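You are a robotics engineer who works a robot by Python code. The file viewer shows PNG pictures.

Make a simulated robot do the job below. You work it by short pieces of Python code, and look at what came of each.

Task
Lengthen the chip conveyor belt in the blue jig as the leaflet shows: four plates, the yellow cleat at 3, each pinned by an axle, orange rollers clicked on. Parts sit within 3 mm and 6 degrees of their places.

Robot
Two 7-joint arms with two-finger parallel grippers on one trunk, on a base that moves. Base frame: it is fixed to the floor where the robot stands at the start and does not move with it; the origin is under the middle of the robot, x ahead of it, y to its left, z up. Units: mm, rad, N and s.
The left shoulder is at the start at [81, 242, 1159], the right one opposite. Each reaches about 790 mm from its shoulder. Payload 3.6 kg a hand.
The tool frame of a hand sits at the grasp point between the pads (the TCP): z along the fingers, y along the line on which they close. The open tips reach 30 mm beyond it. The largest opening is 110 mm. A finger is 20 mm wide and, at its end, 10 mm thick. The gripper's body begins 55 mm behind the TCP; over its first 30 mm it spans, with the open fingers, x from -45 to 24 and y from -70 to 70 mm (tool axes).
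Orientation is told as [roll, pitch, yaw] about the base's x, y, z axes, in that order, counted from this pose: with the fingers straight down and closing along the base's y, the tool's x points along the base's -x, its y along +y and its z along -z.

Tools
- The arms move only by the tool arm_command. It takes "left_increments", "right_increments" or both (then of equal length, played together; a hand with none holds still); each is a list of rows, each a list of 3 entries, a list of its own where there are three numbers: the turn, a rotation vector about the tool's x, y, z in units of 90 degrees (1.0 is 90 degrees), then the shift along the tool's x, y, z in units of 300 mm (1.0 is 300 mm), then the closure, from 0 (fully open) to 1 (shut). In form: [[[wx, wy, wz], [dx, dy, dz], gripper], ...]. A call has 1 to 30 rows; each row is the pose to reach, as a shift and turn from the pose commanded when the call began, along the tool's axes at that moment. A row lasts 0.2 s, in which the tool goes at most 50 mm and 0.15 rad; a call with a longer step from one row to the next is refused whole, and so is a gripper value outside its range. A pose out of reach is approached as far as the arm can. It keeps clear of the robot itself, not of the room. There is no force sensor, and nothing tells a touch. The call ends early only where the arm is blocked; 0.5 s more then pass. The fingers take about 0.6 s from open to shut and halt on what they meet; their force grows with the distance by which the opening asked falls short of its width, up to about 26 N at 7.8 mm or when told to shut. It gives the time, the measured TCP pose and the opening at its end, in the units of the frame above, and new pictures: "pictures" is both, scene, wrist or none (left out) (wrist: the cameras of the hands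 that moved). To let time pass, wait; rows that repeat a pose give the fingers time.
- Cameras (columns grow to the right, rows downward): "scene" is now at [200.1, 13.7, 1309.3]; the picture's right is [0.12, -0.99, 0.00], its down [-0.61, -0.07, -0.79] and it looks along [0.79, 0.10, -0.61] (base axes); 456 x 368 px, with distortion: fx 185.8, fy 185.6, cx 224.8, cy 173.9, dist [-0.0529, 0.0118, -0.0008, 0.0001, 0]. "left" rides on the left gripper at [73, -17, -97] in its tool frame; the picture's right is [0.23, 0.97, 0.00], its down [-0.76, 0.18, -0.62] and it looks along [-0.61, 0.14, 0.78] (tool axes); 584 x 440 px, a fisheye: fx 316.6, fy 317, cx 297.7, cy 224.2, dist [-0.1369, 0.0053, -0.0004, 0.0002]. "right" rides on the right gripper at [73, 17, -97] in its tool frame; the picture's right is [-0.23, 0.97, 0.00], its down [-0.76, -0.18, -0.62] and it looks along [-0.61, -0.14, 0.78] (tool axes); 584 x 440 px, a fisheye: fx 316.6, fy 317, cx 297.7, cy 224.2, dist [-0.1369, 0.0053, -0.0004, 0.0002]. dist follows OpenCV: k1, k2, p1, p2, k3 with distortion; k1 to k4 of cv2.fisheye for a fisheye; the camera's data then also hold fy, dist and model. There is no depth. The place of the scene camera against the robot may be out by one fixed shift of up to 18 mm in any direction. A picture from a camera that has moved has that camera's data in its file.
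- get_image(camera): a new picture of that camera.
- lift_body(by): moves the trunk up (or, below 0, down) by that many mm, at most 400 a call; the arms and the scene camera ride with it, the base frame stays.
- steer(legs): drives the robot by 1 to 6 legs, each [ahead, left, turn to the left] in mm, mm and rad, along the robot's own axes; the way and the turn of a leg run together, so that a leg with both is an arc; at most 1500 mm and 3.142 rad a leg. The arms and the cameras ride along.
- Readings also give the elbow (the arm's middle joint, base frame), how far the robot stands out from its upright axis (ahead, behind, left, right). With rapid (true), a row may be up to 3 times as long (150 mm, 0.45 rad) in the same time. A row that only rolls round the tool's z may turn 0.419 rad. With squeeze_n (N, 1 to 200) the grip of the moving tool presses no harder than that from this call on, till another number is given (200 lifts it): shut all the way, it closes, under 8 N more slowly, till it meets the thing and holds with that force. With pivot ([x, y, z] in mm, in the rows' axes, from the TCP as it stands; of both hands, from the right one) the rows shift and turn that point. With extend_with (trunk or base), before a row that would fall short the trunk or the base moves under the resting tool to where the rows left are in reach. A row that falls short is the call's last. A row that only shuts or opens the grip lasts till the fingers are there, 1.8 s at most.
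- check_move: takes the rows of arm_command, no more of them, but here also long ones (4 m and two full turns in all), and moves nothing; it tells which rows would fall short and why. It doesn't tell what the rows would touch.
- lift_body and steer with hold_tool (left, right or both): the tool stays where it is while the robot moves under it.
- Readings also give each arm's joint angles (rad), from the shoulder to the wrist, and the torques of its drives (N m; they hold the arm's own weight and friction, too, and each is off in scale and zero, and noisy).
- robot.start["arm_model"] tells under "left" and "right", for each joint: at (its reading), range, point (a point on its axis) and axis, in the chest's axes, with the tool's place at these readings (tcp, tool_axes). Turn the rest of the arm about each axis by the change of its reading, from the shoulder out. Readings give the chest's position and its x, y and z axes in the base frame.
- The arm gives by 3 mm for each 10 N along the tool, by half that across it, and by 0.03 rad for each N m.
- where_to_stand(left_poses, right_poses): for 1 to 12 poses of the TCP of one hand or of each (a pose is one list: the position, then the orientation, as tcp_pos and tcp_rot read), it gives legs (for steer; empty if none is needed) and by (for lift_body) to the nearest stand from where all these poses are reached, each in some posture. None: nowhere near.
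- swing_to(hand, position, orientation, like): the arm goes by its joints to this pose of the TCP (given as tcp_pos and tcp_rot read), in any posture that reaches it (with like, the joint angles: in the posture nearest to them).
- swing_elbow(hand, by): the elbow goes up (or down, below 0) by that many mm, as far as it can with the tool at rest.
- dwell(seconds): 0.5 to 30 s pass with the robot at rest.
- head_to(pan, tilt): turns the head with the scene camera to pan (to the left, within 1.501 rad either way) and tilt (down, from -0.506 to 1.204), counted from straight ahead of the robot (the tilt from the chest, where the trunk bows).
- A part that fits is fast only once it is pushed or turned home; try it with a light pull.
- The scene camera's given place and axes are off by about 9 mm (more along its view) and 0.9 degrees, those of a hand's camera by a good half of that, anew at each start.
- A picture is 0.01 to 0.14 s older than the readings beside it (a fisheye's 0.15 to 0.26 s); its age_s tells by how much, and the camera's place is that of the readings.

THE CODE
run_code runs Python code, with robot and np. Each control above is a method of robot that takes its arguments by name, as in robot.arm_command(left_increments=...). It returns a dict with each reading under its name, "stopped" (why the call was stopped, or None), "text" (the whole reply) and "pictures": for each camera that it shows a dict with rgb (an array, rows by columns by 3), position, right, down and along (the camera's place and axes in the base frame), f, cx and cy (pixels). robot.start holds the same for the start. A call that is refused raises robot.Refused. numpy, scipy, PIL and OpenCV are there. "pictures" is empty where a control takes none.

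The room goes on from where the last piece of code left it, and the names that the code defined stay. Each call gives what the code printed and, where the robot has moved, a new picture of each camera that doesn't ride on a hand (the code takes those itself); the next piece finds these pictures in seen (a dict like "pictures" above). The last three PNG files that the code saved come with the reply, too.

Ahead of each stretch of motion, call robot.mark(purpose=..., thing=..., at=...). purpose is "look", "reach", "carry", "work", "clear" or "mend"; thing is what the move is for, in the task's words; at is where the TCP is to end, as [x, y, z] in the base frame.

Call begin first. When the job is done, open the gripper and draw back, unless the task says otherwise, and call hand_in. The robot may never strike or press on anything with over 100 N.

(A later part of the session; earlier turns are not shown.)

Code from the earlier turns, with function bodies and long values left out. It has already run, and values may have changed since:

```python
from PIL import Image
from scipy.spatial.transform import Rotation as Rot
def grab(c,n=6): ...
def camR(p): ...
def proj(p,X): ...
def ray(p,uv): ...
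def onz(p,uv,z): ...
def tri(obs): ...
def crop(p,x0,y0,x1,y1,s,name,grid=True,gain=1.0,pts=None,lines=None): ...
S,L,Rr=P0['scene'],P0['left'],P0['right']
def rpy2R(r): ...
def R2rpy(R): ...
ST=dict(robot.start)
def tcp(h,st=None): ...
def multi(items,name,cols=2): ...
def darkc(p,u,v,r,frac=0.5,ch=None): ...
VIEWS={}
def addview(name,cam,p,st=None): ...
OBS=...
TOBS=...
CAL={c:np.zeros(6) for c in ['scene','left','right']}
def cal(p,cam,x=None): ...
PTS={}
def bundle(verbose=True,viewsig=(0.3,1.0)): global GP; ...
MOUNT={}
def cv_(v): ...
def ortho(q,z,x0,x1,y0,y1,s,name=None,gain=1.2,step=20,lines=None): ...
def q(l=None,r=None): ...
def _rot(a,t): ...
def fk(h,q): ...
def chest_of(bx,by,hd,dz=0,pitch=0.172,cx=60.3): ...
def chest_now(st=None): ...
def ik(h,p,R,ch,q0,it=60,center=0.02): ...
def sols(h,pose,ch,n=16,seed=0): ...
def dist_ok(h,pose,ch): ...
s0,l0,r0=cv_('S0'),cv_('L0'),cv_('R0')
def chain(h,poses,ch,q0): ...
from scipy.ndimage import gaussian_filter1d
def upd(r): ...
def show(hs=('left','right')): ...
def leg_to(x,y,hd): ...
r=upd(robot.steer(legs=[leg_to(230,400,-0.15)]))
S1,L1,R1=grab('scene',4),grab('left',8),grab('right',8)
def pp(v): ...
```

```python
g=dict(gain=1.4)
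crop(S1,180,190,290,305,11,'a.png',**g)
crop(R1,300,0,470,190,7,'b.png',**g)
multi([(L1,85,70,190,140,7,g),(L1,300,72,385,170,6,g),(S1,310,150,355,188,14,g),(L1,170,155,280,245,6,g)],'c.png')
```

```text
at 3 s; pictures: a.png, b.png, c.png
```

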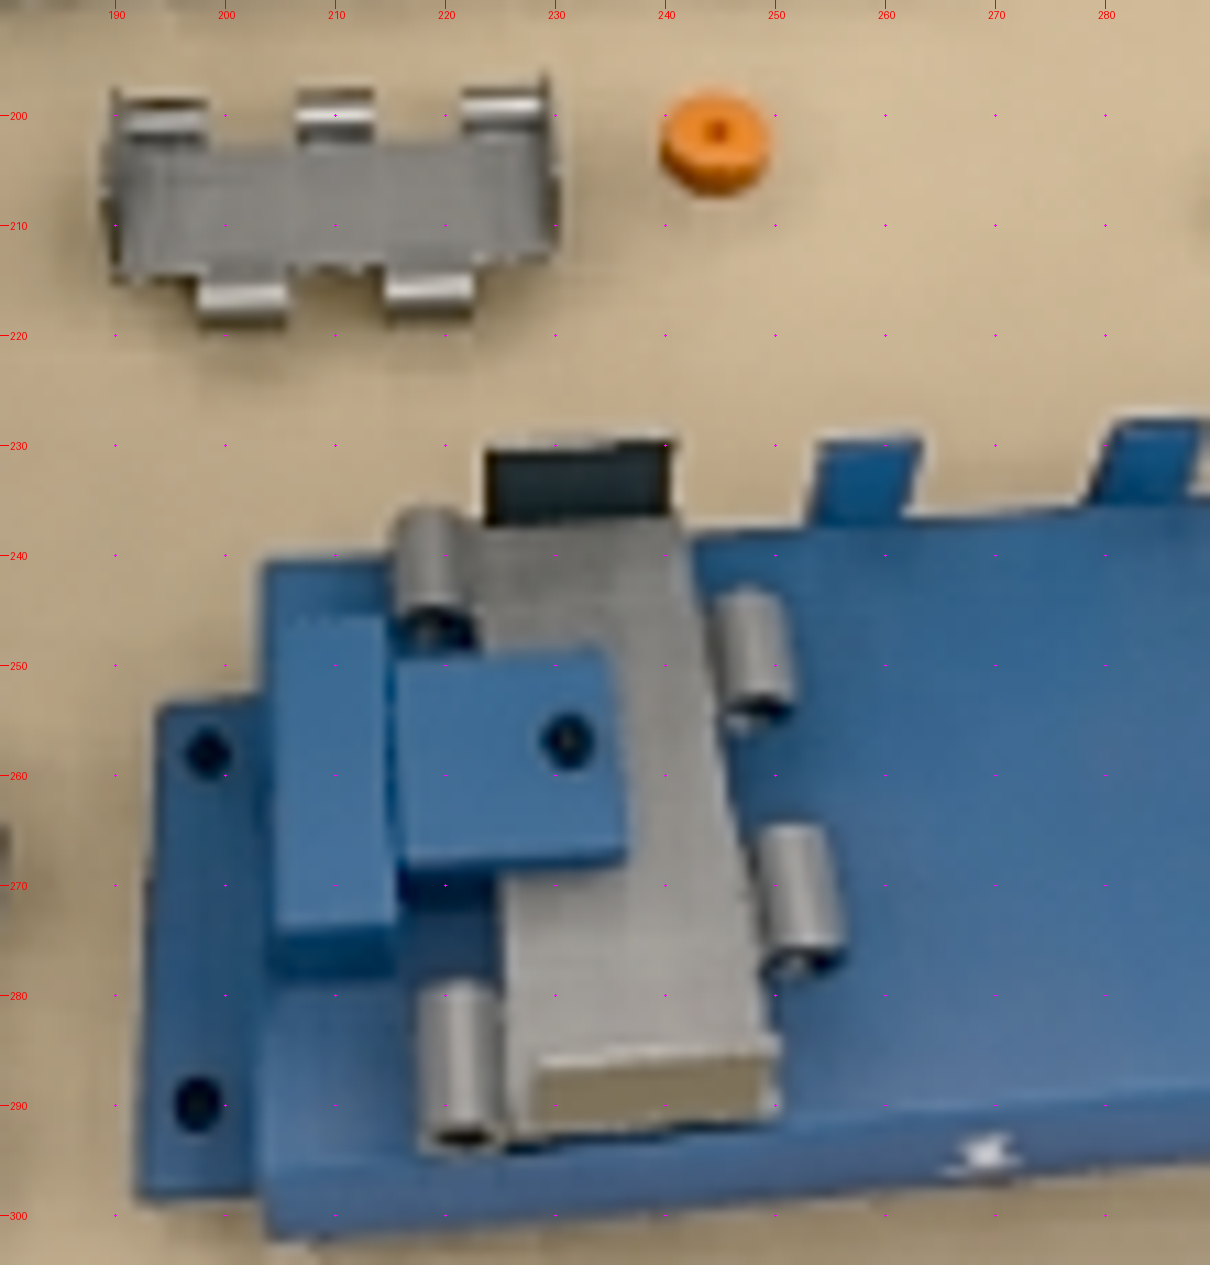

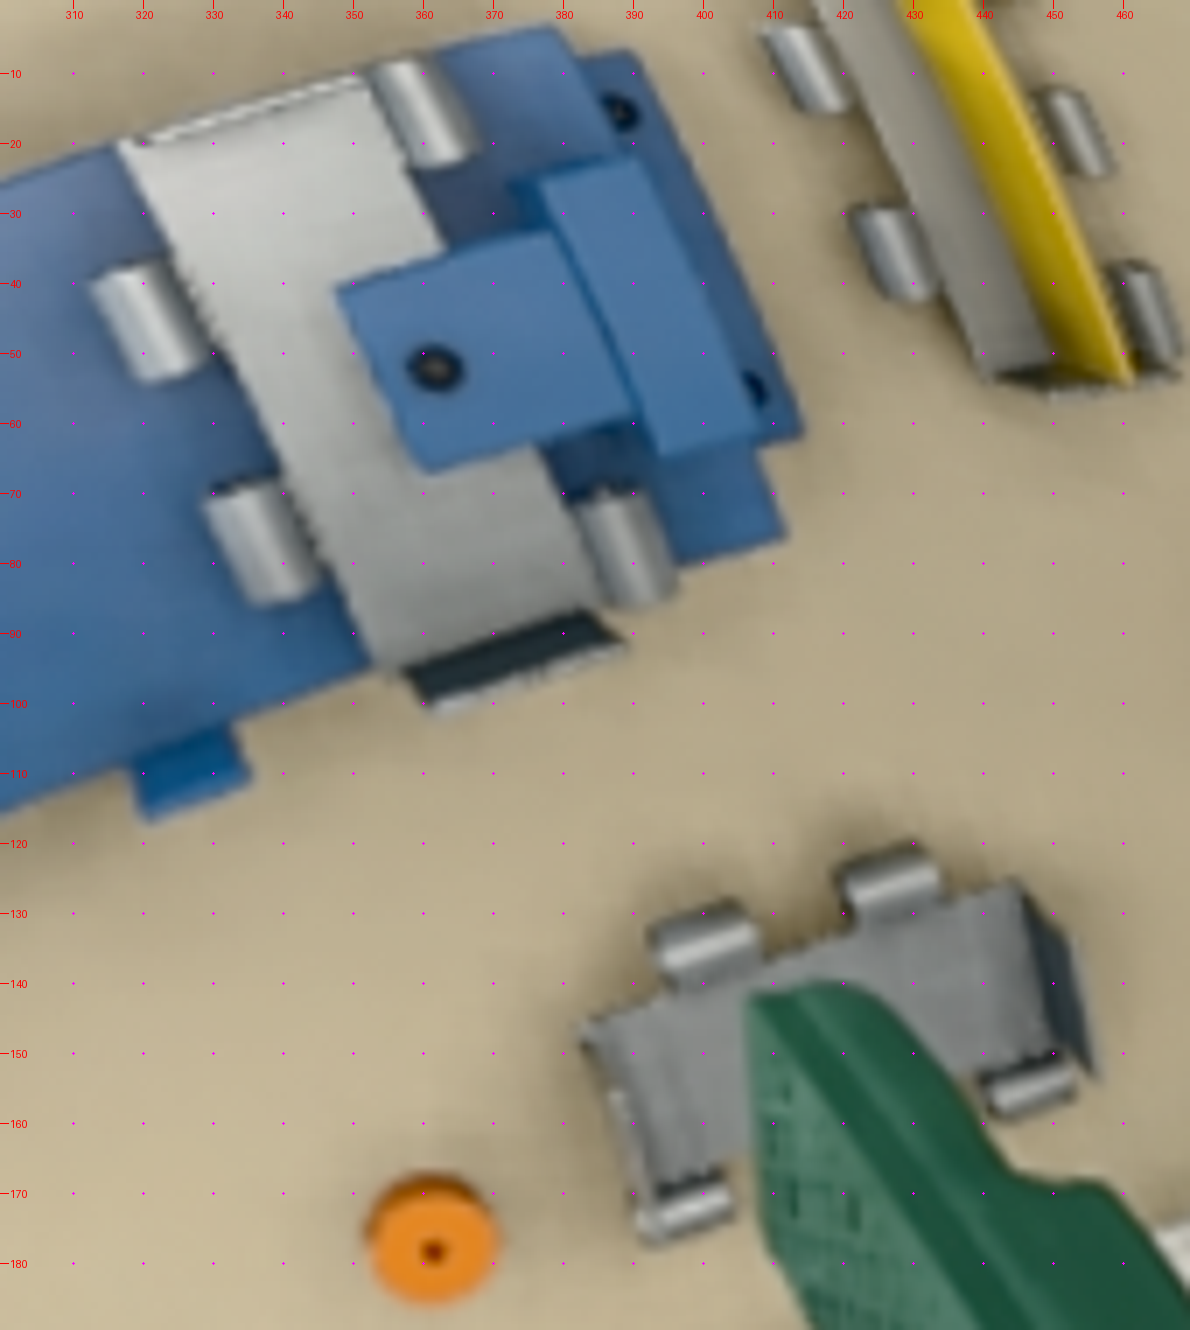

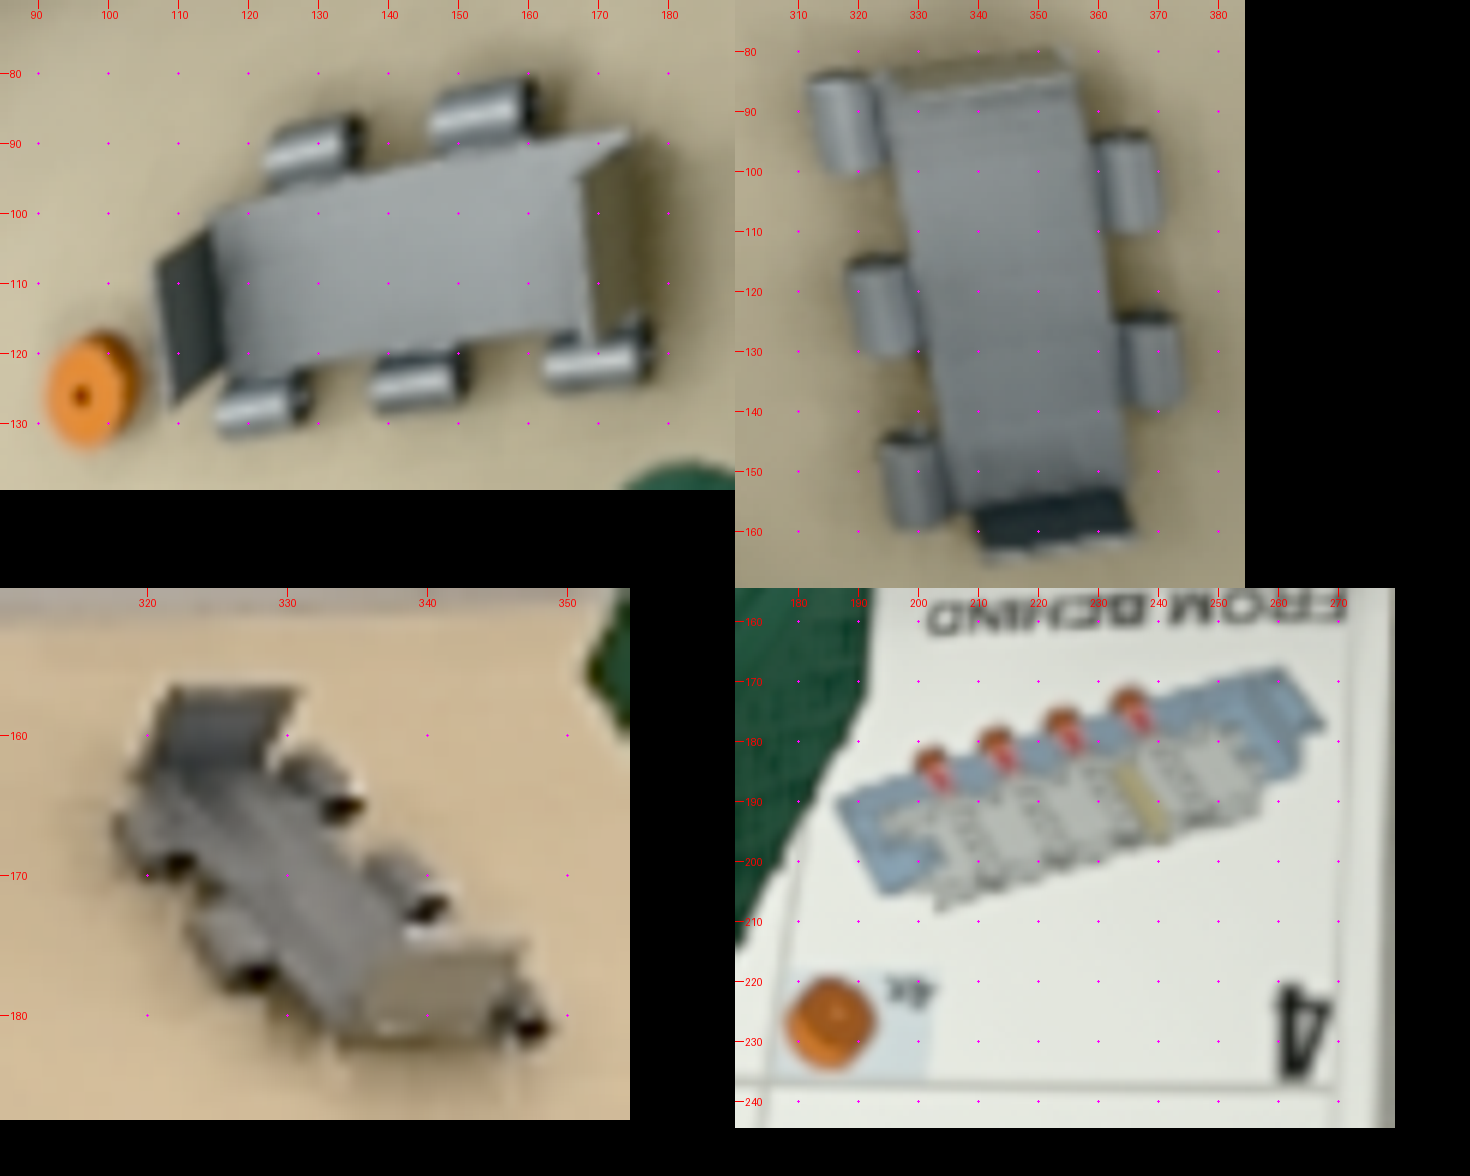

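```python
from scipy.ndimage import map_coordinates, gaussian_filter
PR={}; PRI={}
def setp(n,v,sig=None):
    PR[n]=np.array(v,float).ravel().copy()
    if sig is not None: PRI[n]=(PR[n].copy(),np.broadcast_to(np.array(sig,float),PR[n].shape).copy())
# shapes
setp('sh_plate',[63.5,59,23,1.5,-1.5,7.5,11,24,19,2.5,33,2,37],[.5,2,2,1,1,1,1,1,2,1,3,1,4])
setp('sh_jig',[58.5,66,-308,60,66,10,20, 42,62,30,24, -4,20,22],[3,5,5,2,2,2,3, 4,4,4,4, 4,4,4])
setp('sh_rol',[15,5.5,2.6],[2,2,1])
def B(lo,hi,e=1): lo=np.array(lo,float);hi=np.array(hi,float); return (0,(lo+hi)/2,np.abs(hi-lo)/2,e)
def C(c,hl,r,e=1): return (1,np.array(c,float),np.array([hl,r,r],float),e)
def m_plate(cleat=False):
    P,Lh,Wd,zt,zb,Rk,kl,kp,Ww,tw,Hw,tc,Hc=PR['sh_plate']
    o=[B([-Lh,-Wd,zb],[Lh,Wd,zt]),B([-Lh,-Ww,zt],[-Lh+tw,Ww,Hw]),B([Lh-tw,-Ww,zt],[Lh,Ww,Hw])]
    o+=[C([k*kp,P/2,0],kl,Rk) for k in(-2,0,2)]+[C([k*kp,-P/2,0],kl,Rk) for k in(-1,1)]
    if cleat: o.append(B([-Lh+tw,-tc,zt],[Lh-tw,tc,Hc]))
    return o
def m_jig():
    P=PR['sh_plate'][0];Rk=PR['sh_plate'][5]; W,yl,yr,t0,t1,tw,th,b0,b1,bw,bh,c0,cw,chh=PR['sh_jig']
    o=m_plate()+[B([-W,yr,-Rk-40],[W,yl,-Rk],2)]+[B([t0,-P*k-tw,-Rk-20],[t1,-P*k+tw,th],2) for k in(1,2,3,4)]
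    o+=[B([-bw,b0,-Rk],[bw,b1,bh],2),B([-cw,c0,chh-8],[cw,b0,chh],2)]
    return o
def m_rol():
    r,h,rh=PR['sh_rol']; return [C([0,0,0],h,r),C([0,0,0],h+0.01,rh,3)]
KIND={'plate':(m_plate,['sh_plate']),'cleat':(lambda:m_plate(True),['sh_plate']),'jig':(m_jig,['sh_plate','sh_jig']),'rol':(m_rol,['sh_rol'])}
OBJ={}
def addobj(n,kind,pose,sig=(30,30,30,.3,.3,.5)): OBJ[n]=kind; setp(n,pose,sig)
def poseR(x): return x[:3],Rot.from_euler('xyz',x[3:]).as_matrix()
def toolpose(v,h):
    V=VIEWS[v]
    if h==V['cam']:
        Rm,pm=MOUNT[h]; U,_,Vt=np.linalg.svd(camR(V['p'])); R=(U@Vt).T@Rm; return V['p']['position']-R@pm,R
    return V[h]
def hand_prims(w):
    w=w/2
    return [B([-11,w,-60],[11,w+11,31]),B([-11,-w-11,-60],[11,-w,31]),B([-12,w,-60],[12,w+16,3]),B([-12,-w-16,-60],[12,-w,3]),B([-45,-72,-150],[24,72,-54])]
def vcam(v):
    V=VIEWS[v]; q=cal(V['p'],V['cam'],PR['cal_'+V['cam']]+PR['dv_'+v])
    s=PR['stand_'+V['stand']]
    if s.any():
        c=np.array(STANDC[V['stand']]); Rs=Rot.from_rotvec(s[3:]*1e-3).as_matrix()
        q['position']=c+Rs@(q['position']-c)+s[:3]
        for k in('right','down','along'): q[k]=Rs@q[k]
    return q
def hit(prims,t,R,cam,X,eps=0.6):
    o=(cam-t)@R; Xl=(X-t)@R; d=Xl-o; Ln=np.linalg.norm(d,axis=1); d=d/Ln[:,None]; occ=np.zeros(len(X),bool)
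    d=np.where(np.abs(d)<1e-9,1e-9,d)
    for ty,c,hs,e in prims:
        if e==3: continue
        hs=np.maximum(hs-0.12,0.01); oo=o-c
        if ty==0:
            a=(-hs-oo)/d;b=(hs-oo)/d; t0=np.minimum(a,b).max(1);t1=np.maximum(a,b).min(1)
        else:
            a=(-hs[0]-oo[0])/d[:,0];b=(hs[0]-oo[0])/d[:,0]
            A=d[:,1]**2+d[:,2]**2;Bq=oo[1]*d[:,1]+oo[2]*d[:,2];Cq=oo[1]**2+oo[2]**2-hs[1]**2;D=Bq**2-A*Cq;sq=np.sqrt(np.maximum(D,0))
            t0=np.maximum(np.minimum(a,b),(-Bq-sq)/A);t1=np.where(D>0,np.minimum(np.maximum(a,b),(-Bq+sq)/A),-1e9)
        occ|=(t0<t1)&(t0<Ln-0.0)&(t1>0)
    return occ
def samples(v,n,others,dpx=2.5):
    q=vcam(v); t,R=poseR(PR[n]); prims=KIND[OBJ[n]][0](); cl=(q['position']-t)@R
    PI=[];U=[];T=[]
    for i,(ty,c,hs,e) in enumerate(prims):
        if e==0: continue
        sp=dpx*np.linalg.norm(cl-c)/q['f']*(2 if e==2 else 1)
        if ty==0:
            for ax in range(3):
                if hs[ax]<2.2: continue
                k=max(1,int(2*hs[ax]/sp)); s=((np.arange(k)+.5)/k*2-1)*(1-min(.5,sp*.4/hs[ax]))
                for a in(-1,1):
                    for b in(-1,1):
                        u=np.zeros((k,3));u[:,ax]=s;u[:,(ax+1)%3]=a;u[:,(ax+2)%3]=b
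                        if e==2 and (u[:,2]==-1).all(): continue
                        U.append(u);PI+=[i]*k;T.append(np.tile(np.eye(3)[ax],(k,1)))
        else:
            k=max(10,int(6.28*hs[1]/sp)); f=np.arange(k)*2*np.pi/k
            for a in(-1,1):
                U.append(np.c_[np.full(k,a),np.cos(f),np.sin(f)]);PI+=[i]*k;T.append(np.c_[np.zeros(k),-np.sin(f),np.cos(f)])
            oo=cl-c; D=np.hypot(oo[1],oo[2])
            if D>hs[1]*1.1 and e!=3:
                k=max(1,int(2*hs[0]/sp)); s=((np.arange(k)+.5)/k*2-1)*.9
                for a in(-1,1):
                    f=np.arctan2(oo[2],oo[1])+a*np.arccos(hs[1]/D)
                    U.append(np.c_[s,np.full(k,np.cos(f)),np.full(k,np.sin(f))]);PI+=[i]*k;T.append(np.tile([1.,0,0],(k,1)))
    PI=np.array(PI);U=np.vstack(U);T=np.vstack(T)
    X=world(n,PI,U); ok=~hit(prims,t,R,q['position'],X)
    for m in others:
        if m!=n: ok&=~hit(KIND[OBJ[m]][0](),*poseR(PR[m]),q['position'],X)
    V=VIEWS[v]
    for h,w in(('left',V['wl']),('right',V['wr'])): ok&=~hit(hand_prims(w),*toolpose(v,h),q['position'],X)
    uv=proj(q,X); H,W=q['rgb'].shape[:2]
    ok&=(uv[:,0]>4)&(uv[:,0]<W-5)&(uv[:,1]>4)&(uv[:,1]<H-5)&((X-q['position'])@q['along']>5)
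    if q['model']=='fisheye': ok&=np.hypot(uv[:,0]-q['cx'],uv[:,1]-q['cy'])<285
    tg=proj(q,X+0.2*T@R.T)-uv; ln=np.linalg.norm(tg,axis=1); ok&=ln>0.2*0.25*q['f']/np.linalg.norm(X-q['position'],axis=1)
    tg/=ln[:,None]+1e-9
    return PI[ok],U[ok],uv[ok],tg[ok]
def world(n,PI,U):
    prims=KIND[OBJ[n]][0](); c=np.array([p[1] for p in prims]);hs=np.array([p[2] for p in prims]); t,R=poseR(PR[n])
    return (c[PI]+hs[PI]*U)@R.T+t
def assoc(v,n,others,rng,thr=5):
    PI,U,uv,tg=samples(v,n,others); V=VIEWS[v]
    if len(PI)<4: return None
    if 'im' not in V: V['im']=[gaussian_filter(V['p']['rgb'][...,c].astype(float),0.5) for c in range(3)]
    nr=np.c_[-tg[:,1],tg[:,0]]; s=np.arange(-rng-1,rng+1.01,.25); pr=0
    for k in(-1,0,1):
        Q=uv[:,None]+s[None,:,None]*nr[:,None]+k*tg[:,None]
        pr=pr+np.stack([map_coordinates(im,[Q[...,1],Q[...,0]],order=1,mode='nearest') for im in V['im']],-1)/3
    g=np.linalg.norm(gaussian_filter1d(pr,2,axis=1,order=1,mode='nearest'),axis=2)*4/1.732
    pk=np.zeros_like(g,bool); pk[:,1:-1]=(g[:,1:-1]>=g[:,2:])&(g[:,1:-1]>g[:,:-2]); pk&=(np.abs(s)<=rng)[None]
    sc=pk*g*np.exp(-.5*(s/(rng*.6))**2)[None]; j=np.clip(sc.argmax(1),1,len(s)-2); I=np.arange(len(j))
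    a,b,c=g[I,j-1],g[I,j],g[I,j+1]; off=s[j]+.25*np.clip(.5*(a-c)/(a-2*b+c-1e-9),-1,1)
    ok=(sc.max(1)>0)&(b>thr)
    # drop samples with a parallel model edge close by
    dd=uv[:,None]-uv[None]; dn=np.abs((dd*nr[:,None]).sum(2)); dt=np.abs((dd*tg[:,None]).sum(2)); par=np.abs(tg@tg.T)>.85
    amb=((dn>0.5)&(dn<2.6)&(dt<2)&par).any(1)
    w=np.clip(b/15,0.3,1)*np.where(amb,.3,1)
    return dict(v=v,n=n,PI=PI[ok],U=U[ok],m=(uv+off[:,None]*nr)[ok],nr=nr[ok],w=w[ok])
def edge_block(a):
    V=VIEWS[a['v']]
    f=lambda:((proj(vcam(a['v']),world(a['n'],a['PI'],a['U']))-a['m'])*a['nr']).sum(1)*a['w']/0.6
    return f,['cal_'+V['cam'],'dv_'+a['v'],'stand_'+V['stand'],a['n']]+KIND[OBJ[a['n']]][1],1.0
def point_blocks(views):
    o=[]
    for v in views:
        V=VIEWS[v]; ns=[n for n in OBS if v in OBS[n] and 'pt_'+n in PR]
        for n in ns: o.append((lambda v=v,n=n:(proj(vcam(v),PR['pt_'+n])[0]-OBS[n][v])/0.4,['cal_'+V['cam'],'dv_'+v,'stand_'+V['stand'],'pt_'+n],2.0))
        T=[x for x in TOBS if x[0]==v]
        if T:
            def f(v=v,V=V,T=T):
                g=PR['gp'];XX=[]
                for _,h,k,a,uv in T:
                    t,R=toolpose(v,h); w=V['wl' if h=='left' else 'wr']; w=110 if w>109 else w
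                    XX.append(t+R@np.array([g[0],a[0]*g[a[1]],g[3]] if k=='s' else [a[0]*g[4],a[1]*w/2,g[5]]))
                return (proj(cal(V['p'],V['cam'],PR['cal_'+V['cam']]),XX)-np.array([x[4] for x in T])).ravel()/(0.8 if V['cam']=='scene' else 0.4)
            o.append((f,['cal_'+V['cam'],'gp'],2.0))
    return o
def solve(blocks,free,iters=3):
    idx={};k=0
    for n in free: idx[n]=k;k+=len(PR[n])
    for it in range(iters):
        H=np.zeros((k,k));g=np.zeros(k)
        for f,deps,c in blocks:
            r=f(); J=[];ii=[]
            for n in deps:
                if n not in idx: continue
                for j in range(len(PR[n])):
                    if n in PRI and PRI[n][1][j]<1e-5: continue
                    e=1e-4 if (n in OBJ and j>=3) else 1e-2
                    PR[n][j]+=e; J.append((f()-r)/e); PR[n][j]-=e; ii.append(idx[n]+j)
            if not J: continue
            J=np.array(J); w=1/(1+(r/c)**2); H[np.ix_(ii,ii)]+=(J*w)@J.T; g[ii]+=(J*w)@r
        for n in free:
            m,s=PRI.get(n,(PR[n],np.full(len(PR[n]),100.))); sl=np.arange(idx[n],idx[n]+len(m)); H[sl,sl]+=1/s**2; g[sl]+=(PR[n]-m)/s**2
        d=-np.linalg.solve(H,g)
        for n in free: PR[n]+=d[idx[n]:idx[n]+len(PR[n])]
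    sd=np.sqrt(np.diag(np.linalg.inv(H))); return {n:sd[idx[n]:idx[n]+len(PR[n])] for n in free}
def fit(vo,free,rngs=(4,3,2,1.5),extra=(),occ=None,verbose=True):
    for rg in rngs:
        As=[a for v in vo for n in vo[v] for a in [assoc(v,n,list(vo[v])+list(occ or []),rg)] if a is not None and len(a['PI'])]
        sd=solve([edge_block(a) for a in As]+list(extra),free,2)
    if verbose:
        print('fit:',' '.join('%s/%s n%d %.2f'%(a['v'],a['n'],len(a['w']),np.median(np.abs(edge_block(a)[0]()*.6/a['w']))) for a in As))
        for n in free:
            if n in OBJ: print(n,PR[n][:3],'deg',np.degrees(PR[n][3:]),'sd',sd[n][:3],np.degrees(sd[n][3:]))
            elif not n.startswith('pt_'): print(n,PR[n],'sd',sd[n])
    return sd
def over(v,ns,name=None,box=None,s=None,gain=1.3,occ=None,dots=True):
    from PIL import ImageDraw
    uv=np.vstack([samples(v,n,list(ns)+list(occ or []),1.5)[2] for n in ns]); p=VIEWS[v]['p']; H,W=p['rgb'].shape[:2]
    if box is None: box=(max(0,int(uv[:,0].min())-8),max(0,int(uv[:,1].min())-8),min(W,int(uv[:,0].max())+8),min(H,int(uv[:,1].max())+8))
    s=s or max(2,min(12,int(1200/max(box[2]-box[0],box[3]-box[1]))))
    crop(p,*box,s,name,gain=gain); im=Image.open(name).convert('RGB'); d=ImageDraw.Draw(im)
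    if dots:
      for u,w in uv:
        X,Y=(u-box[0]+.5)*s,(w-box[1]+.5)*s; d.rectangle([X-.6,Y-.6,X+.6,Y+.6],fill='red')
    im.save(name)
STANDC={}
def newstand(n,sig=(3,3,.5,.7,.7,4)):
    global STAND
    STAND=n; STANDC[n]=[*ST['robot x, y, heading'][:2],0]; setp('stand_'+n,np.zeros(6),sig)
newstand('0',1e-6);newstand('A')
def regview(v,stand=None): VIEWS[v]['stand']=stand or STAND; setp('dv_'+v,np.zeros(6),[.4,.4,.4,.8,.8,.8])
for v in VIEWS: regview(v,'0' if v[1]=='0' else 'A')
for c,sg in(('scene',[12]*3+[14]*3),('left',[3.5]*3+[7]*3),('right',[3.5]*3+[7]*3)): setp('cal_'+c,np.zeros(6),sg); PR['cal_'+c]=CAL[c].copy()
setp('gp',[22,25,45.6,-62,10,30],[5,5,5,5,.3,.3])
OBS['rolA'].update(S1=darkc(S1,307.6,343.4,4,ch=0),R1=darkc(R1,227,6,4,ch=0))
OBS['rolB'].update(S1=(244.7,201.5),L1=darkc(L1,96.2,126,3,ch=0),R1=darkc(R1,361.5,178.3,4,ch=0))
OBS['rolC'].update(S1=darkc(S1,297.3,206.3,2,ch=0),R1=darkc(R1,263.8,198,4,ch=0))
OBS['clampbolt'].update(S1=darkc(S1,231,256.8,4,ch=2),R1=darkc(R1,361.7,52,6,ch=2))
OBS['boltLF']=dict(L0=darkc(L,348.4,146.4,4,ch=2),S1=darkc(S1,197.4,289.8,4,ch=2))
OBS['n1'].update(S1=(269,294.4));OBS['n2'].update(S1=(299,291.3));OBS['n3'].update(S1=(328.6,288.3));OBS['n4'].update(S1=(357,285))
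OBS['leafBL']=dict(S0=(111.5,145.7),R0=(560,228.5),S1=(145,191.5),L1=(279,149.5),R1=(513.5,156))
for n in OBS:
    setp('pt_'+n,tri([(vcam(v),uv) for v,uv in OBS[n].items()])[0])
allv=list(VIEWS)
base_free=['cal_scene','cal_left','cal_right','gp','stand_A']+['dv_'+v for v in allv]+['pt_'+n for n in OBS]
sd=solve(point_blocks(allv),base_free,4)
for n in base_free[:11]+['pt_rolA','pt_rolB','pt_rolC','pt_rolD','pt_clampbolt']: print(n,PR[n],sd[n])
addobj('jig','jig',[615,351,899,0,0,0.056],[30,30,30,.002,.002,.1])
addobj('pa','plate',[801,412,858,0,0,-1.52],[30,30,3,.002,.002,.3])
addobj('pb','plate',[822,730,858,0,0,0.23+np.pi],[30,30,3,.002,.002,.3])
addobj('py','cleat',[592,511,858,0,0,0.08],[30,30,3,.002,.002,.3])
c=tri([(vcam('S1'),(326.3,156.6)),(vcam('L1'),(31,219))])[0]; print('pc far wing',c,onz(vcam('S1'),[(321.6,156.6),(331,156.6),(337.6,175),(347,175)],891))
over('S1',['jig','pa','pb','py'],'a.png');over('R1',['jig','pa'],'b.png')
```

```text
cal_scene [ -5.23  17.87  13.28 -12.98   6.53 -14.26] [0.78 1.02 0.52 3.5  1.91 1.37]
cal_left [-5.81  1.09  3.22 -0.62  3.73 -0.2 ] [0.25 0.52 0.33 3.47 1.74 1.08]
cal_right [ 1.29 -1.84  1.51 -7.51  3.88  9.37] [0.22 0.52 0.33 3.31 1.49 0.99]
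gp [ 22.61  24.93  45.41 -62.33   9.58  29.96] [0.43 0.16 0.28 0.41 0.09 0.3 ]
stand_A [-0.4   0.4  -0.08 -0.06  0.15  1.96] [1.05 1.18 0.47 0.68 0.66 1.86]
dv_S0 [ 0.13  0.21 -0.05 -0.51  0.36  0.43] [0.37 0.38 0.38 0.73 0.71 0.76]
dv_L0 [ 0.09  0.05 -0.16 -0.12 -0.02 -0.36] [0.38 0.37 0.38 0.75 0.77 0.74]
dv_R0 [ 0.12  0.18  0.12 -0.41  0.11  0.16] [0.37 0.37 0.37 0.73 0.74 0.73]
dv_S1 [ 0.45 -0.14  0.07  0.24  0.87 -0.28] [0.37 0.37 0.38 0.74 0.73 0.77]
dv_L1 [ 0.09 -0.05 -0.01  0.09  0.16  0.1 ] [0.39 0.38 0.4  0.77 0.78 0.77]
dv_R1 [ 0.31 -0.23 -0.06  0.42  0.48  0.06] [0.37 0.37 0.38 0.74 0.75 0.76]
pt_rolA [484.6  227.73 859.35] [1.3  0.63 1.56]
pt_rolB [827.54 305.1  859.34] [2.12 0.95 2.06]
pt_rolC [804.79 145.07 860.7 ] [2.17 0.85 2.21]
pt_rolD [795.94 -43.86 859.55] [2.76 1.08 2.62]
pt_clampbolt [616.69 359.41 920.73] [1.45 0.88 1.75]
pc far wing [1046.34  -46.93  880.89] [[1039.41  -23.1   891.  ]
 [1039.91  -62.73  891.  ]
 [ 921.51  -30.09  891.  ]
 [ 921.47  -65.04  891.  ]]
at 3 s; pictures: a.png, b.png
```

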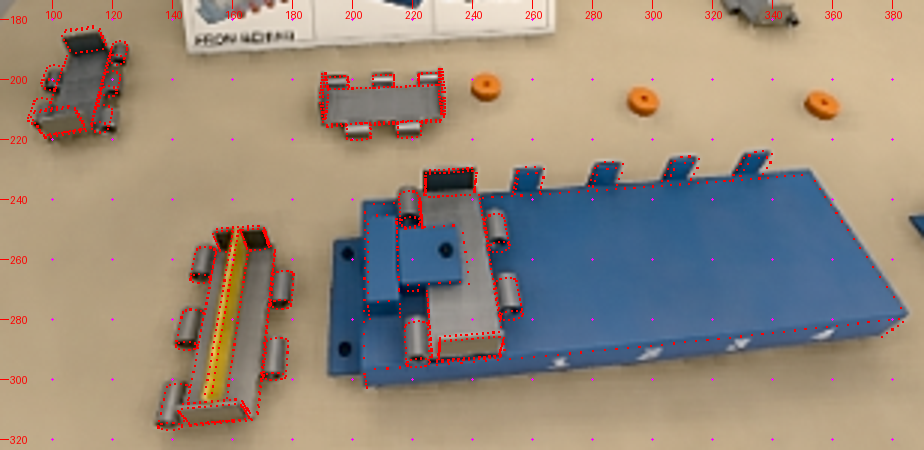

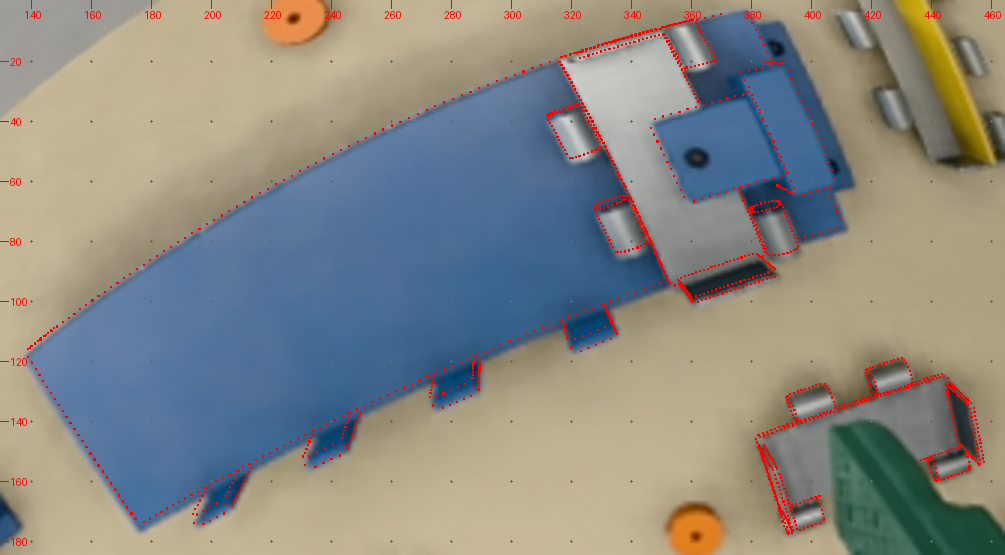

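```python
import time
addobj('pc','plate',[981,-45,857,0,0,np.pi],[30,30,3,.002,.002,.3])
PR['pb'][:2]=[826,727]; PR['jig'][0]=617; PR['jig'][2]=897.5
objs=['jig','pa','pb','py','pc']
VO={'S0':['jig','pa','pb','py'],'L0':['jig','pa','py'],'R0':['jig','pa'],'S1':objs,'L1':['jig','pa','pb'],'R1':['jig','pa','pb','py','pc']}
t0=time.time()
fit(VO,objs,(4,3,2),verbose=False)
def zblock(): # loose plates lie at one height, 40 below the jig's
    return (lambda:np.array([PR[n][2]-PR['pa'][2] for n in('pb','py','pc')])/0.2,['pa','pb','py','pc'],5.)
sd=fit(VO,objs+['sh_plate','sh_jig']+base_free,(2.5,2,1.5,1.5),extra=point_blocks(allv)+[zblock()])
print(time.time()-t0)
over('S1',['jig','pa','py'],'a.png',box=(130,190,300,320));over('R1',['jig','pa'],'b.png',box=(260,0,470,190));over('L1',['pa','pb'],'c.png')
```

```text
fit: S0/jig n230 0.24 S0/pa n109 0.47 S0/pb n94 0.30 S0/py n123 0.39 L0/jig n559 0.24 L0/pa n251 0.43 L0/py n397 0.39 R0/jig n336 0.20 R0/pa n133 0.33 S1/jig n364 0.20 S1/pa n164 0.30 S1/pb n158 0.37 S1/py n300 0.23 S1/pc n126 0.34 L1/jig n235 0.50 L1/pa n343 0.33 L1/pb n294 0.52 R1/jig n632 0.24 R1/pa n271 0.44 R1/pb n219 0.45 R1/py n299 0.43 R1/pc n169 0.52
jig [617.92 351.46 899.74] deg [ 0.1  -0.03  3.28] sd [0.67 0.52 0.68] [0.07 0.09 0.07]
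pa [804.96 413.2  854.62] deg [  0.04   0.01 -86.81] sd [0.9  0.67 0.79] [0.11 0.1  0.13]
pb [823.08 727.91 854.36] deg [  0.    -0.05 196.83] sd [1.01 1.01 0.82] [0.11 0.11 0.16]
py [594.49 513.81 854.71] deg [-0.03 -0.06  3.19] sd [0.68 0.69 0.79] [0.11 0.11 0.13]
pc [983.64 -48.55 854.67] deg [ -0.01   0.05 182.99] sd [1.45 0.98 0.82] [0.11 0.11 0.36]
sh_plate [63.56 59.98 22.95  1.05  1.15  7.94 11.23 24.13 19.52  2.09 29.6   0.81 37.35] sd [0.11 0.15 0.06 0.17 0.18 0.06 0.07 0.06 0.1  0.18 0.31 0.16 0.52]
sh_jig [  59.76   67.63 -310.44   62.09   63.85   10.86   17.94   42.4    62.64   29.3    18.12   -2.37   19.85   17.79] sd [0.13 0.25 0.5  0.34 0.5  0.13 0.79 0.21 0.25 0.31 0.44 0.25 0.18 0.4 ]
cal_scene [ -4.83  16.83  13.46 -15.87   6.19 -10.97] sd [0.46 0.57 0.45 1.56 1.06 0.9 ]
cal_left [-6.08  1.23  3.09 -0.34  5.63 -0.48] sd [0.15 0.3  0.31 1.58 1.04 0.83]
cal_right [ 1.64 -1.67  1.5  -6.96  1.41 11.21] sd [0.13 0.3  0.32 1.52 0.9  0.8 ]
gp [ 22.33  25.07  45.61 -62.33   9.57  29.83] sd [0.28 0.12 0.21 0.37 0.09 0.29]
stand_A [ 0.04  0.36 -0.37  1.03 -0.13  4.59] sd [0.81 0.88 0.39 0.59 0.57 0.9 ]
dv_S0 [ 0.2   0.19 -0.2  -0.47  0.02 -0.46] sd [0.35 0.35 0.35 0.68 0.64 0.68]
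dv_L0 [-0.14  0.34 -0.42 -0.25 -0.57  1.06] sd [0.36 0.34 0.34 0.7  0.71 0.67]
dv_R0 [ 0.4   0.06  0.13 -0.07  0.49 -0.43] sd [0.35 0.35 0.35 0.7  0.67 0.65]
dv_S1 [ 0.96 -0.38  0.03  0.58  1.67  1.29] sd [0.33 0.33 0.33 0.69 0.66 0.68]
dv_L1 [ 0.34 -0.33 -0.46  0.09  1.01 -1.31] sd [0.36 0.35 0.34 0.72 0.71 0.68]
dv_R1 [ 0.75 -0.37  0.57  0.34  0.32  1.16] sd [0.33 0.33 0.31 0.7  0.67 0.66]
12.032352209091187
at 3 s; pictures: a.png, b.png, c.png
```

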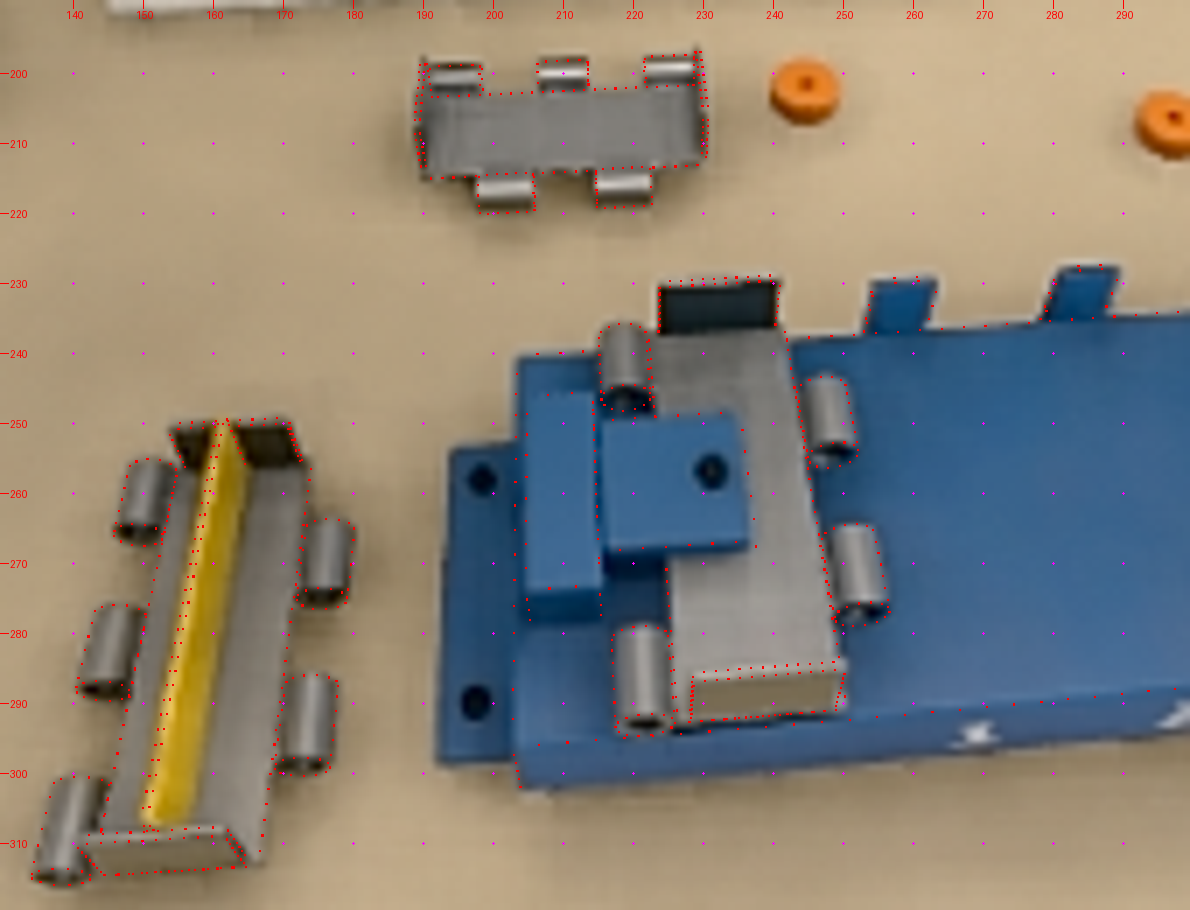

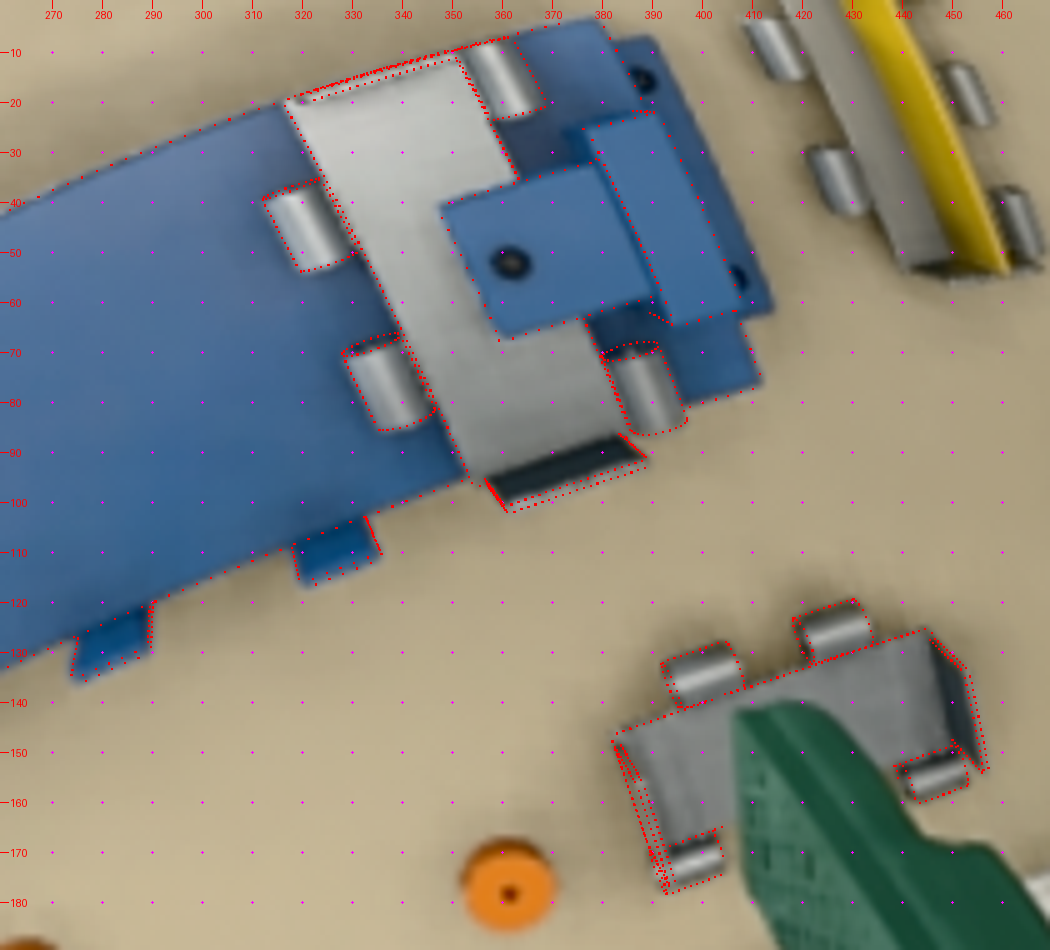

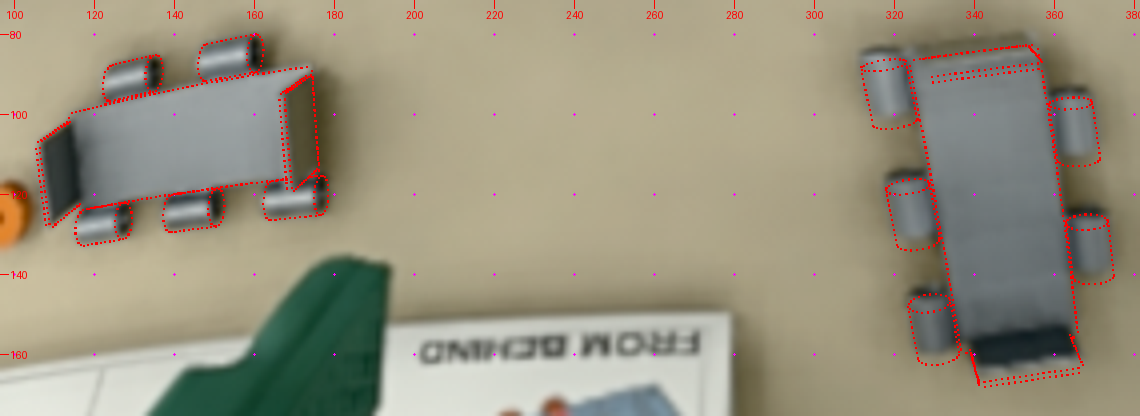

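```python
setp('sh_plate',[63.5,60,23,1.5,-1.5,7.8,11.1,24.1,19.3,2.5,30,2,38],[.1,1,1,.3,.3,.5,.5,.5,1,.3,2,.3,3])
PR['pb'][:2]=[819,727]
fit(VO,['pb'],(3,2),verbose=False)
sd=fit(VO,objs+['sh_plate','sh_jig']+base_free,(2.5,2,1.5,1.5),extra=point_blocks(allv)+[zblock()],verbose=False)
for n in objs+['sh_plate','sh_jig','cal_left','cal_right','stand_A']: print(n,PR[n][:3] if n in objs else PR[n],np.degrees(PR[n][3:]) if n in objs else '')
over('L1',['pa','pb'],'c.png')
GRIP={'left':0.,'right':0.}
def now(h):
    return np.r_[ST[h+'_tcp_pos'],ST[h+'_tcp_rot']]
def unwrap(p,ref):
    p=np.array(p,float); p[5]+=2*np.pi*np.round((ref[5]-p[5])/(2*np.pi)); return p
def dense(wps,vs,ws,blend):
    # wps: rows of x,y,z,r,p,y,grip ; returns dense path and its length in rows
    D=[wps[0]]
    for a,b in zip(wps[:-1],wps[1:]):
        ang=sum(np.linalg.norm(Rot.from_matrix(rpy2R((a+(b-a)*s)[3:6]).T@rpy2R((a+(b-a)*(s+.25))[3:6])).as_rotvec()) for s in(0,.25,.5,.75))
        n=max(2,int(20*max(np.linalg.norm(b[:3]-a[:3])/vs,ang/ws,abs(b[6]-a[6])/.5)))
        D+=[a+(b-a)*s for s in np.arange(1,n+1)/n]
    D=np.array(D)
    if len(wps)>2 and blend>0:
        k=min(len(D)-1,int(4*blend*20)); E=np.vstack([2*D[0]-D[k:0:-1],D,2*D[-1]-D[-2:-k-2:-1]])
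        D=gaussian_filter1d(E,blend*20,axis=0,mode='nearest')[k:k+len(D)]
    Rs=Rot.from_euler('xyz',D[:,3:6])
    ds=np.maximum.reduce([np.linalg.norm(np.diff(D[:,:3],axis=0),axis=1)/vs,(Rs[:-1].inv()*Rs[1:]).magnitude()/ws,np.abs(np.diff(D[:,6]))/.5])
    return D,np.r_[0,np.cumsum(ds+1e-9)]
def plan(h,wps,vs=45,ws=0.135,blend=0.5,start=None):
    p0=now(h) if start is None else np.array(start,float); W=[np.r_[p0,GRIP[h]]]
    for w in wps:
        w=np.array(w,float); W.append(w if len(w)==7 else np.r_[w,W[-1][6]])
    return dense(W,vs,ws,blend)
def timed(D,s,n,ramp=(2,2)):
    k=np.arange(n)+.5; v=np.minimum(1,np.minimum((k+.3)/(ramp[0]+1e-9),(n-k+.3)/(ramp[1]+1e-9))); u=np.cumsum(v)/v.sum()*s[-1]
    return np.stack([np.interp(u,s,D[:,j]) for j in range(7)],1)
def nrows(L,ramp=(2,2)):
    n=1
    while True:
        k=np.arange(n)+.5
        if np.minimum(1,np.minimum((k+.3)/(ramp[0]+1e-9),(n-k+.3)/(ramp[1]+1e-9))).sum()>=L: return n
        n+=1
def torows(P,p0):
    Rb=rpy2R(p0[3:6])
    return [[(Rot.from_matrix(Rb.T@rpy2R(p[3:6])).as_rotvec()/(np.pi/2)).tolist(),((p[:3]-p0[:3])@Rb/300).tolist(),float(np.clip(p[6],0,1))] for p in P]
CMD={}
def go(left=None,right=None,vs=45,ws=0.135,blend=0.5,check=False,start=None,hold=0,**kw):
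    pl={h:plan(h,w,vs,ws,blend,(start or {}).get(h)) for h,w in(('left',left),('right',right)) if w is not None}
    n=max(nrows(s[-1]) for D,s in pl.values()); P={h:timed(D,s,n) for h,(D,s) in pl.items()}
    P={h:np.vstack([P[h]]+[P[h][-1:]]*hold) for h in P}; n+=hold
    p0={h:pl[h][0][0] for h in pl}
    if check:
        for h in P:
            idx=np.unique(np.linspace(0,n-1,min(n,30)).round().astype(int))
            print(h,n,'rows:',robot.check_move(**{h+'_increments':torows(P[h][idx],p0[h])})['text'])
        return P
    for i in range(0,n,30):
        r=upd(robot.arm_command(**{h+'_increments':torows(P[h][i:i+30],p0[h]) for h in P},**kw))
        p0={h:P[h][min(i+29,n-1)] for h in P}
        if r.get('stopped'): break
    for h in P:
        GRIP[h]=float(P[h][-1,6]); CMD[h]=P[h][-1,:6].copy()
        e=unwrap(now(h),P[h][-1])-P[h][-1,:6]; print(h,n,'rows; err',e[:3],(e[3:]*1e3).round(1),'w',ST[h+'_grip_width'],'q',np.array(ST[h+'_joint angles']))
    return r
def gw(w): return 1-w/110
def ppt(n,loc): t,R=poseR(PR[n]); return t+R@np.array(loc,float)
wa=ppt('pa',[-58.7,0,0]); print('wing',wa,PR['pa'][5])
ya=PR['pa'][5]-np.pi/2
P=go(left=[[wa[0],wa[1],955,0,0,ya,gw(40)]],right=[[590,-60,1150,0,0,-0.146]],check=True)
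```

```text
jig [617.35 350.89 899.98] [0.07 0.03 3.24]
pa [803.79 412.16 855.21] [  0.06   0.01 -87.06]
pb [818.87 724.32 855.25] [ -0.     0.09 196.31]
py [593.85 512.91 855.23] [-0.04 -0.03  3.19]
pc [983.52 -49.19 855.23] [ -0.01   0.03 182.56]
sh_plate [63.5  60.11 22.8   1.01 -0.84  7.86 11.21 24.09 19.44  2.28 29.07  1.13 37.09] 
sh_jig [  59.71   67.59 -310.29   62.4    63.51   10.96   17.67   42.49   62.73   29.24   17.68   -2.34   19.84   17.52] 
cal_left [-5.79  1.35  3.05  0.88  3.16  0.55] 
cal_right [ 1.51 -1.58  1.49 -6.48  1.89  9.7 ] 
stand_A [-0.24  0.48 -0.56 -0.12  0.47  1.52] 
wing [800.77 470.78 855.22] -1.5194628216873047
left 24 rows: every row is in reach
right 24 rows: right hand would fall short: row 18, 19, 20, 21, 22, 23, 24 (row 18: joint 7 at its end (1 is at the shoulder); short by 17.0 mm and 0.017 rad; another posture of the arm reaches the last pose; with extend_with the robot looks for a place from which the rows are in reach)
at 3 s; pictures: scene, c.png
```

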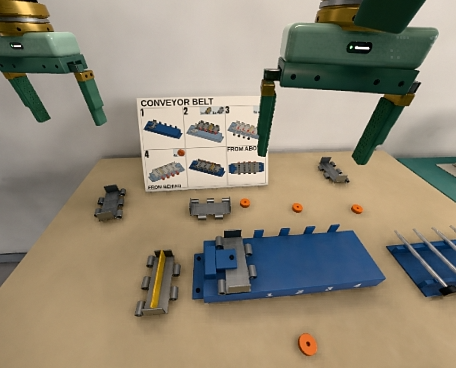

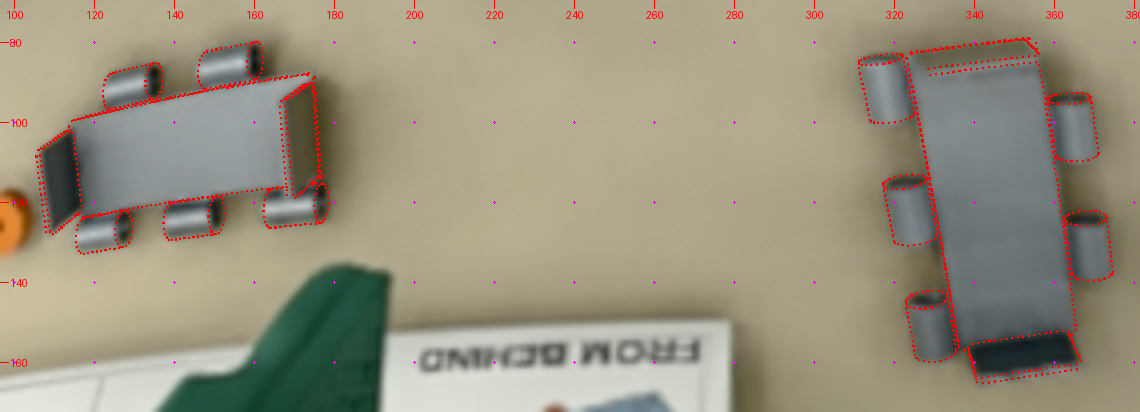

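```python
robot.mark(purpose='reach',thing='first grey plate',at=[wa[0],wa[1],945])
go(left=[[wa[0],wa[1],945,0,0,ya,gw(40)]],right=[[590,-60,1150,0,0,-1.2]])
NV=[1]
def snap(cam,n=6):
    p=grab(cam,n if cam!='scene' else 3); NV[0]+=1; v=cam[0].upper()+str(NV[0]); addview(v,cam,p); regview(v); return v
v=snap('left'); print(v)
t,R=tcp('left'); t2,R2=toolpose(v,'left'); print(t2-t,Rot.from_matrix(R2@R.T).as_rotvec()*1e3)
over(v,['pa','jig','py'],'a.png',box=(0,0,584,320),s=2)
over(v,['pa'],'b.png')
```

```text
left 24 rows; err [-1.37  0.32  2.8 ] [ 6.  -4.  -0.7] w 40.2 q [ 1.32  0.44 -0.98  1.5   2.09 -2.46 -1.13]
right 24 rows; err [ 1.6 -0.3 -0.1] [-2. -5.  1.] w 109.7 q [ 2.58  1.21 -2.    1.81 -2.09  2.36 -2.38]
L2
[2.78 0.61 0.25] [ 0.24  0.77 -1.95]
at 10 s; pictures: scene, a.png, b.png
```

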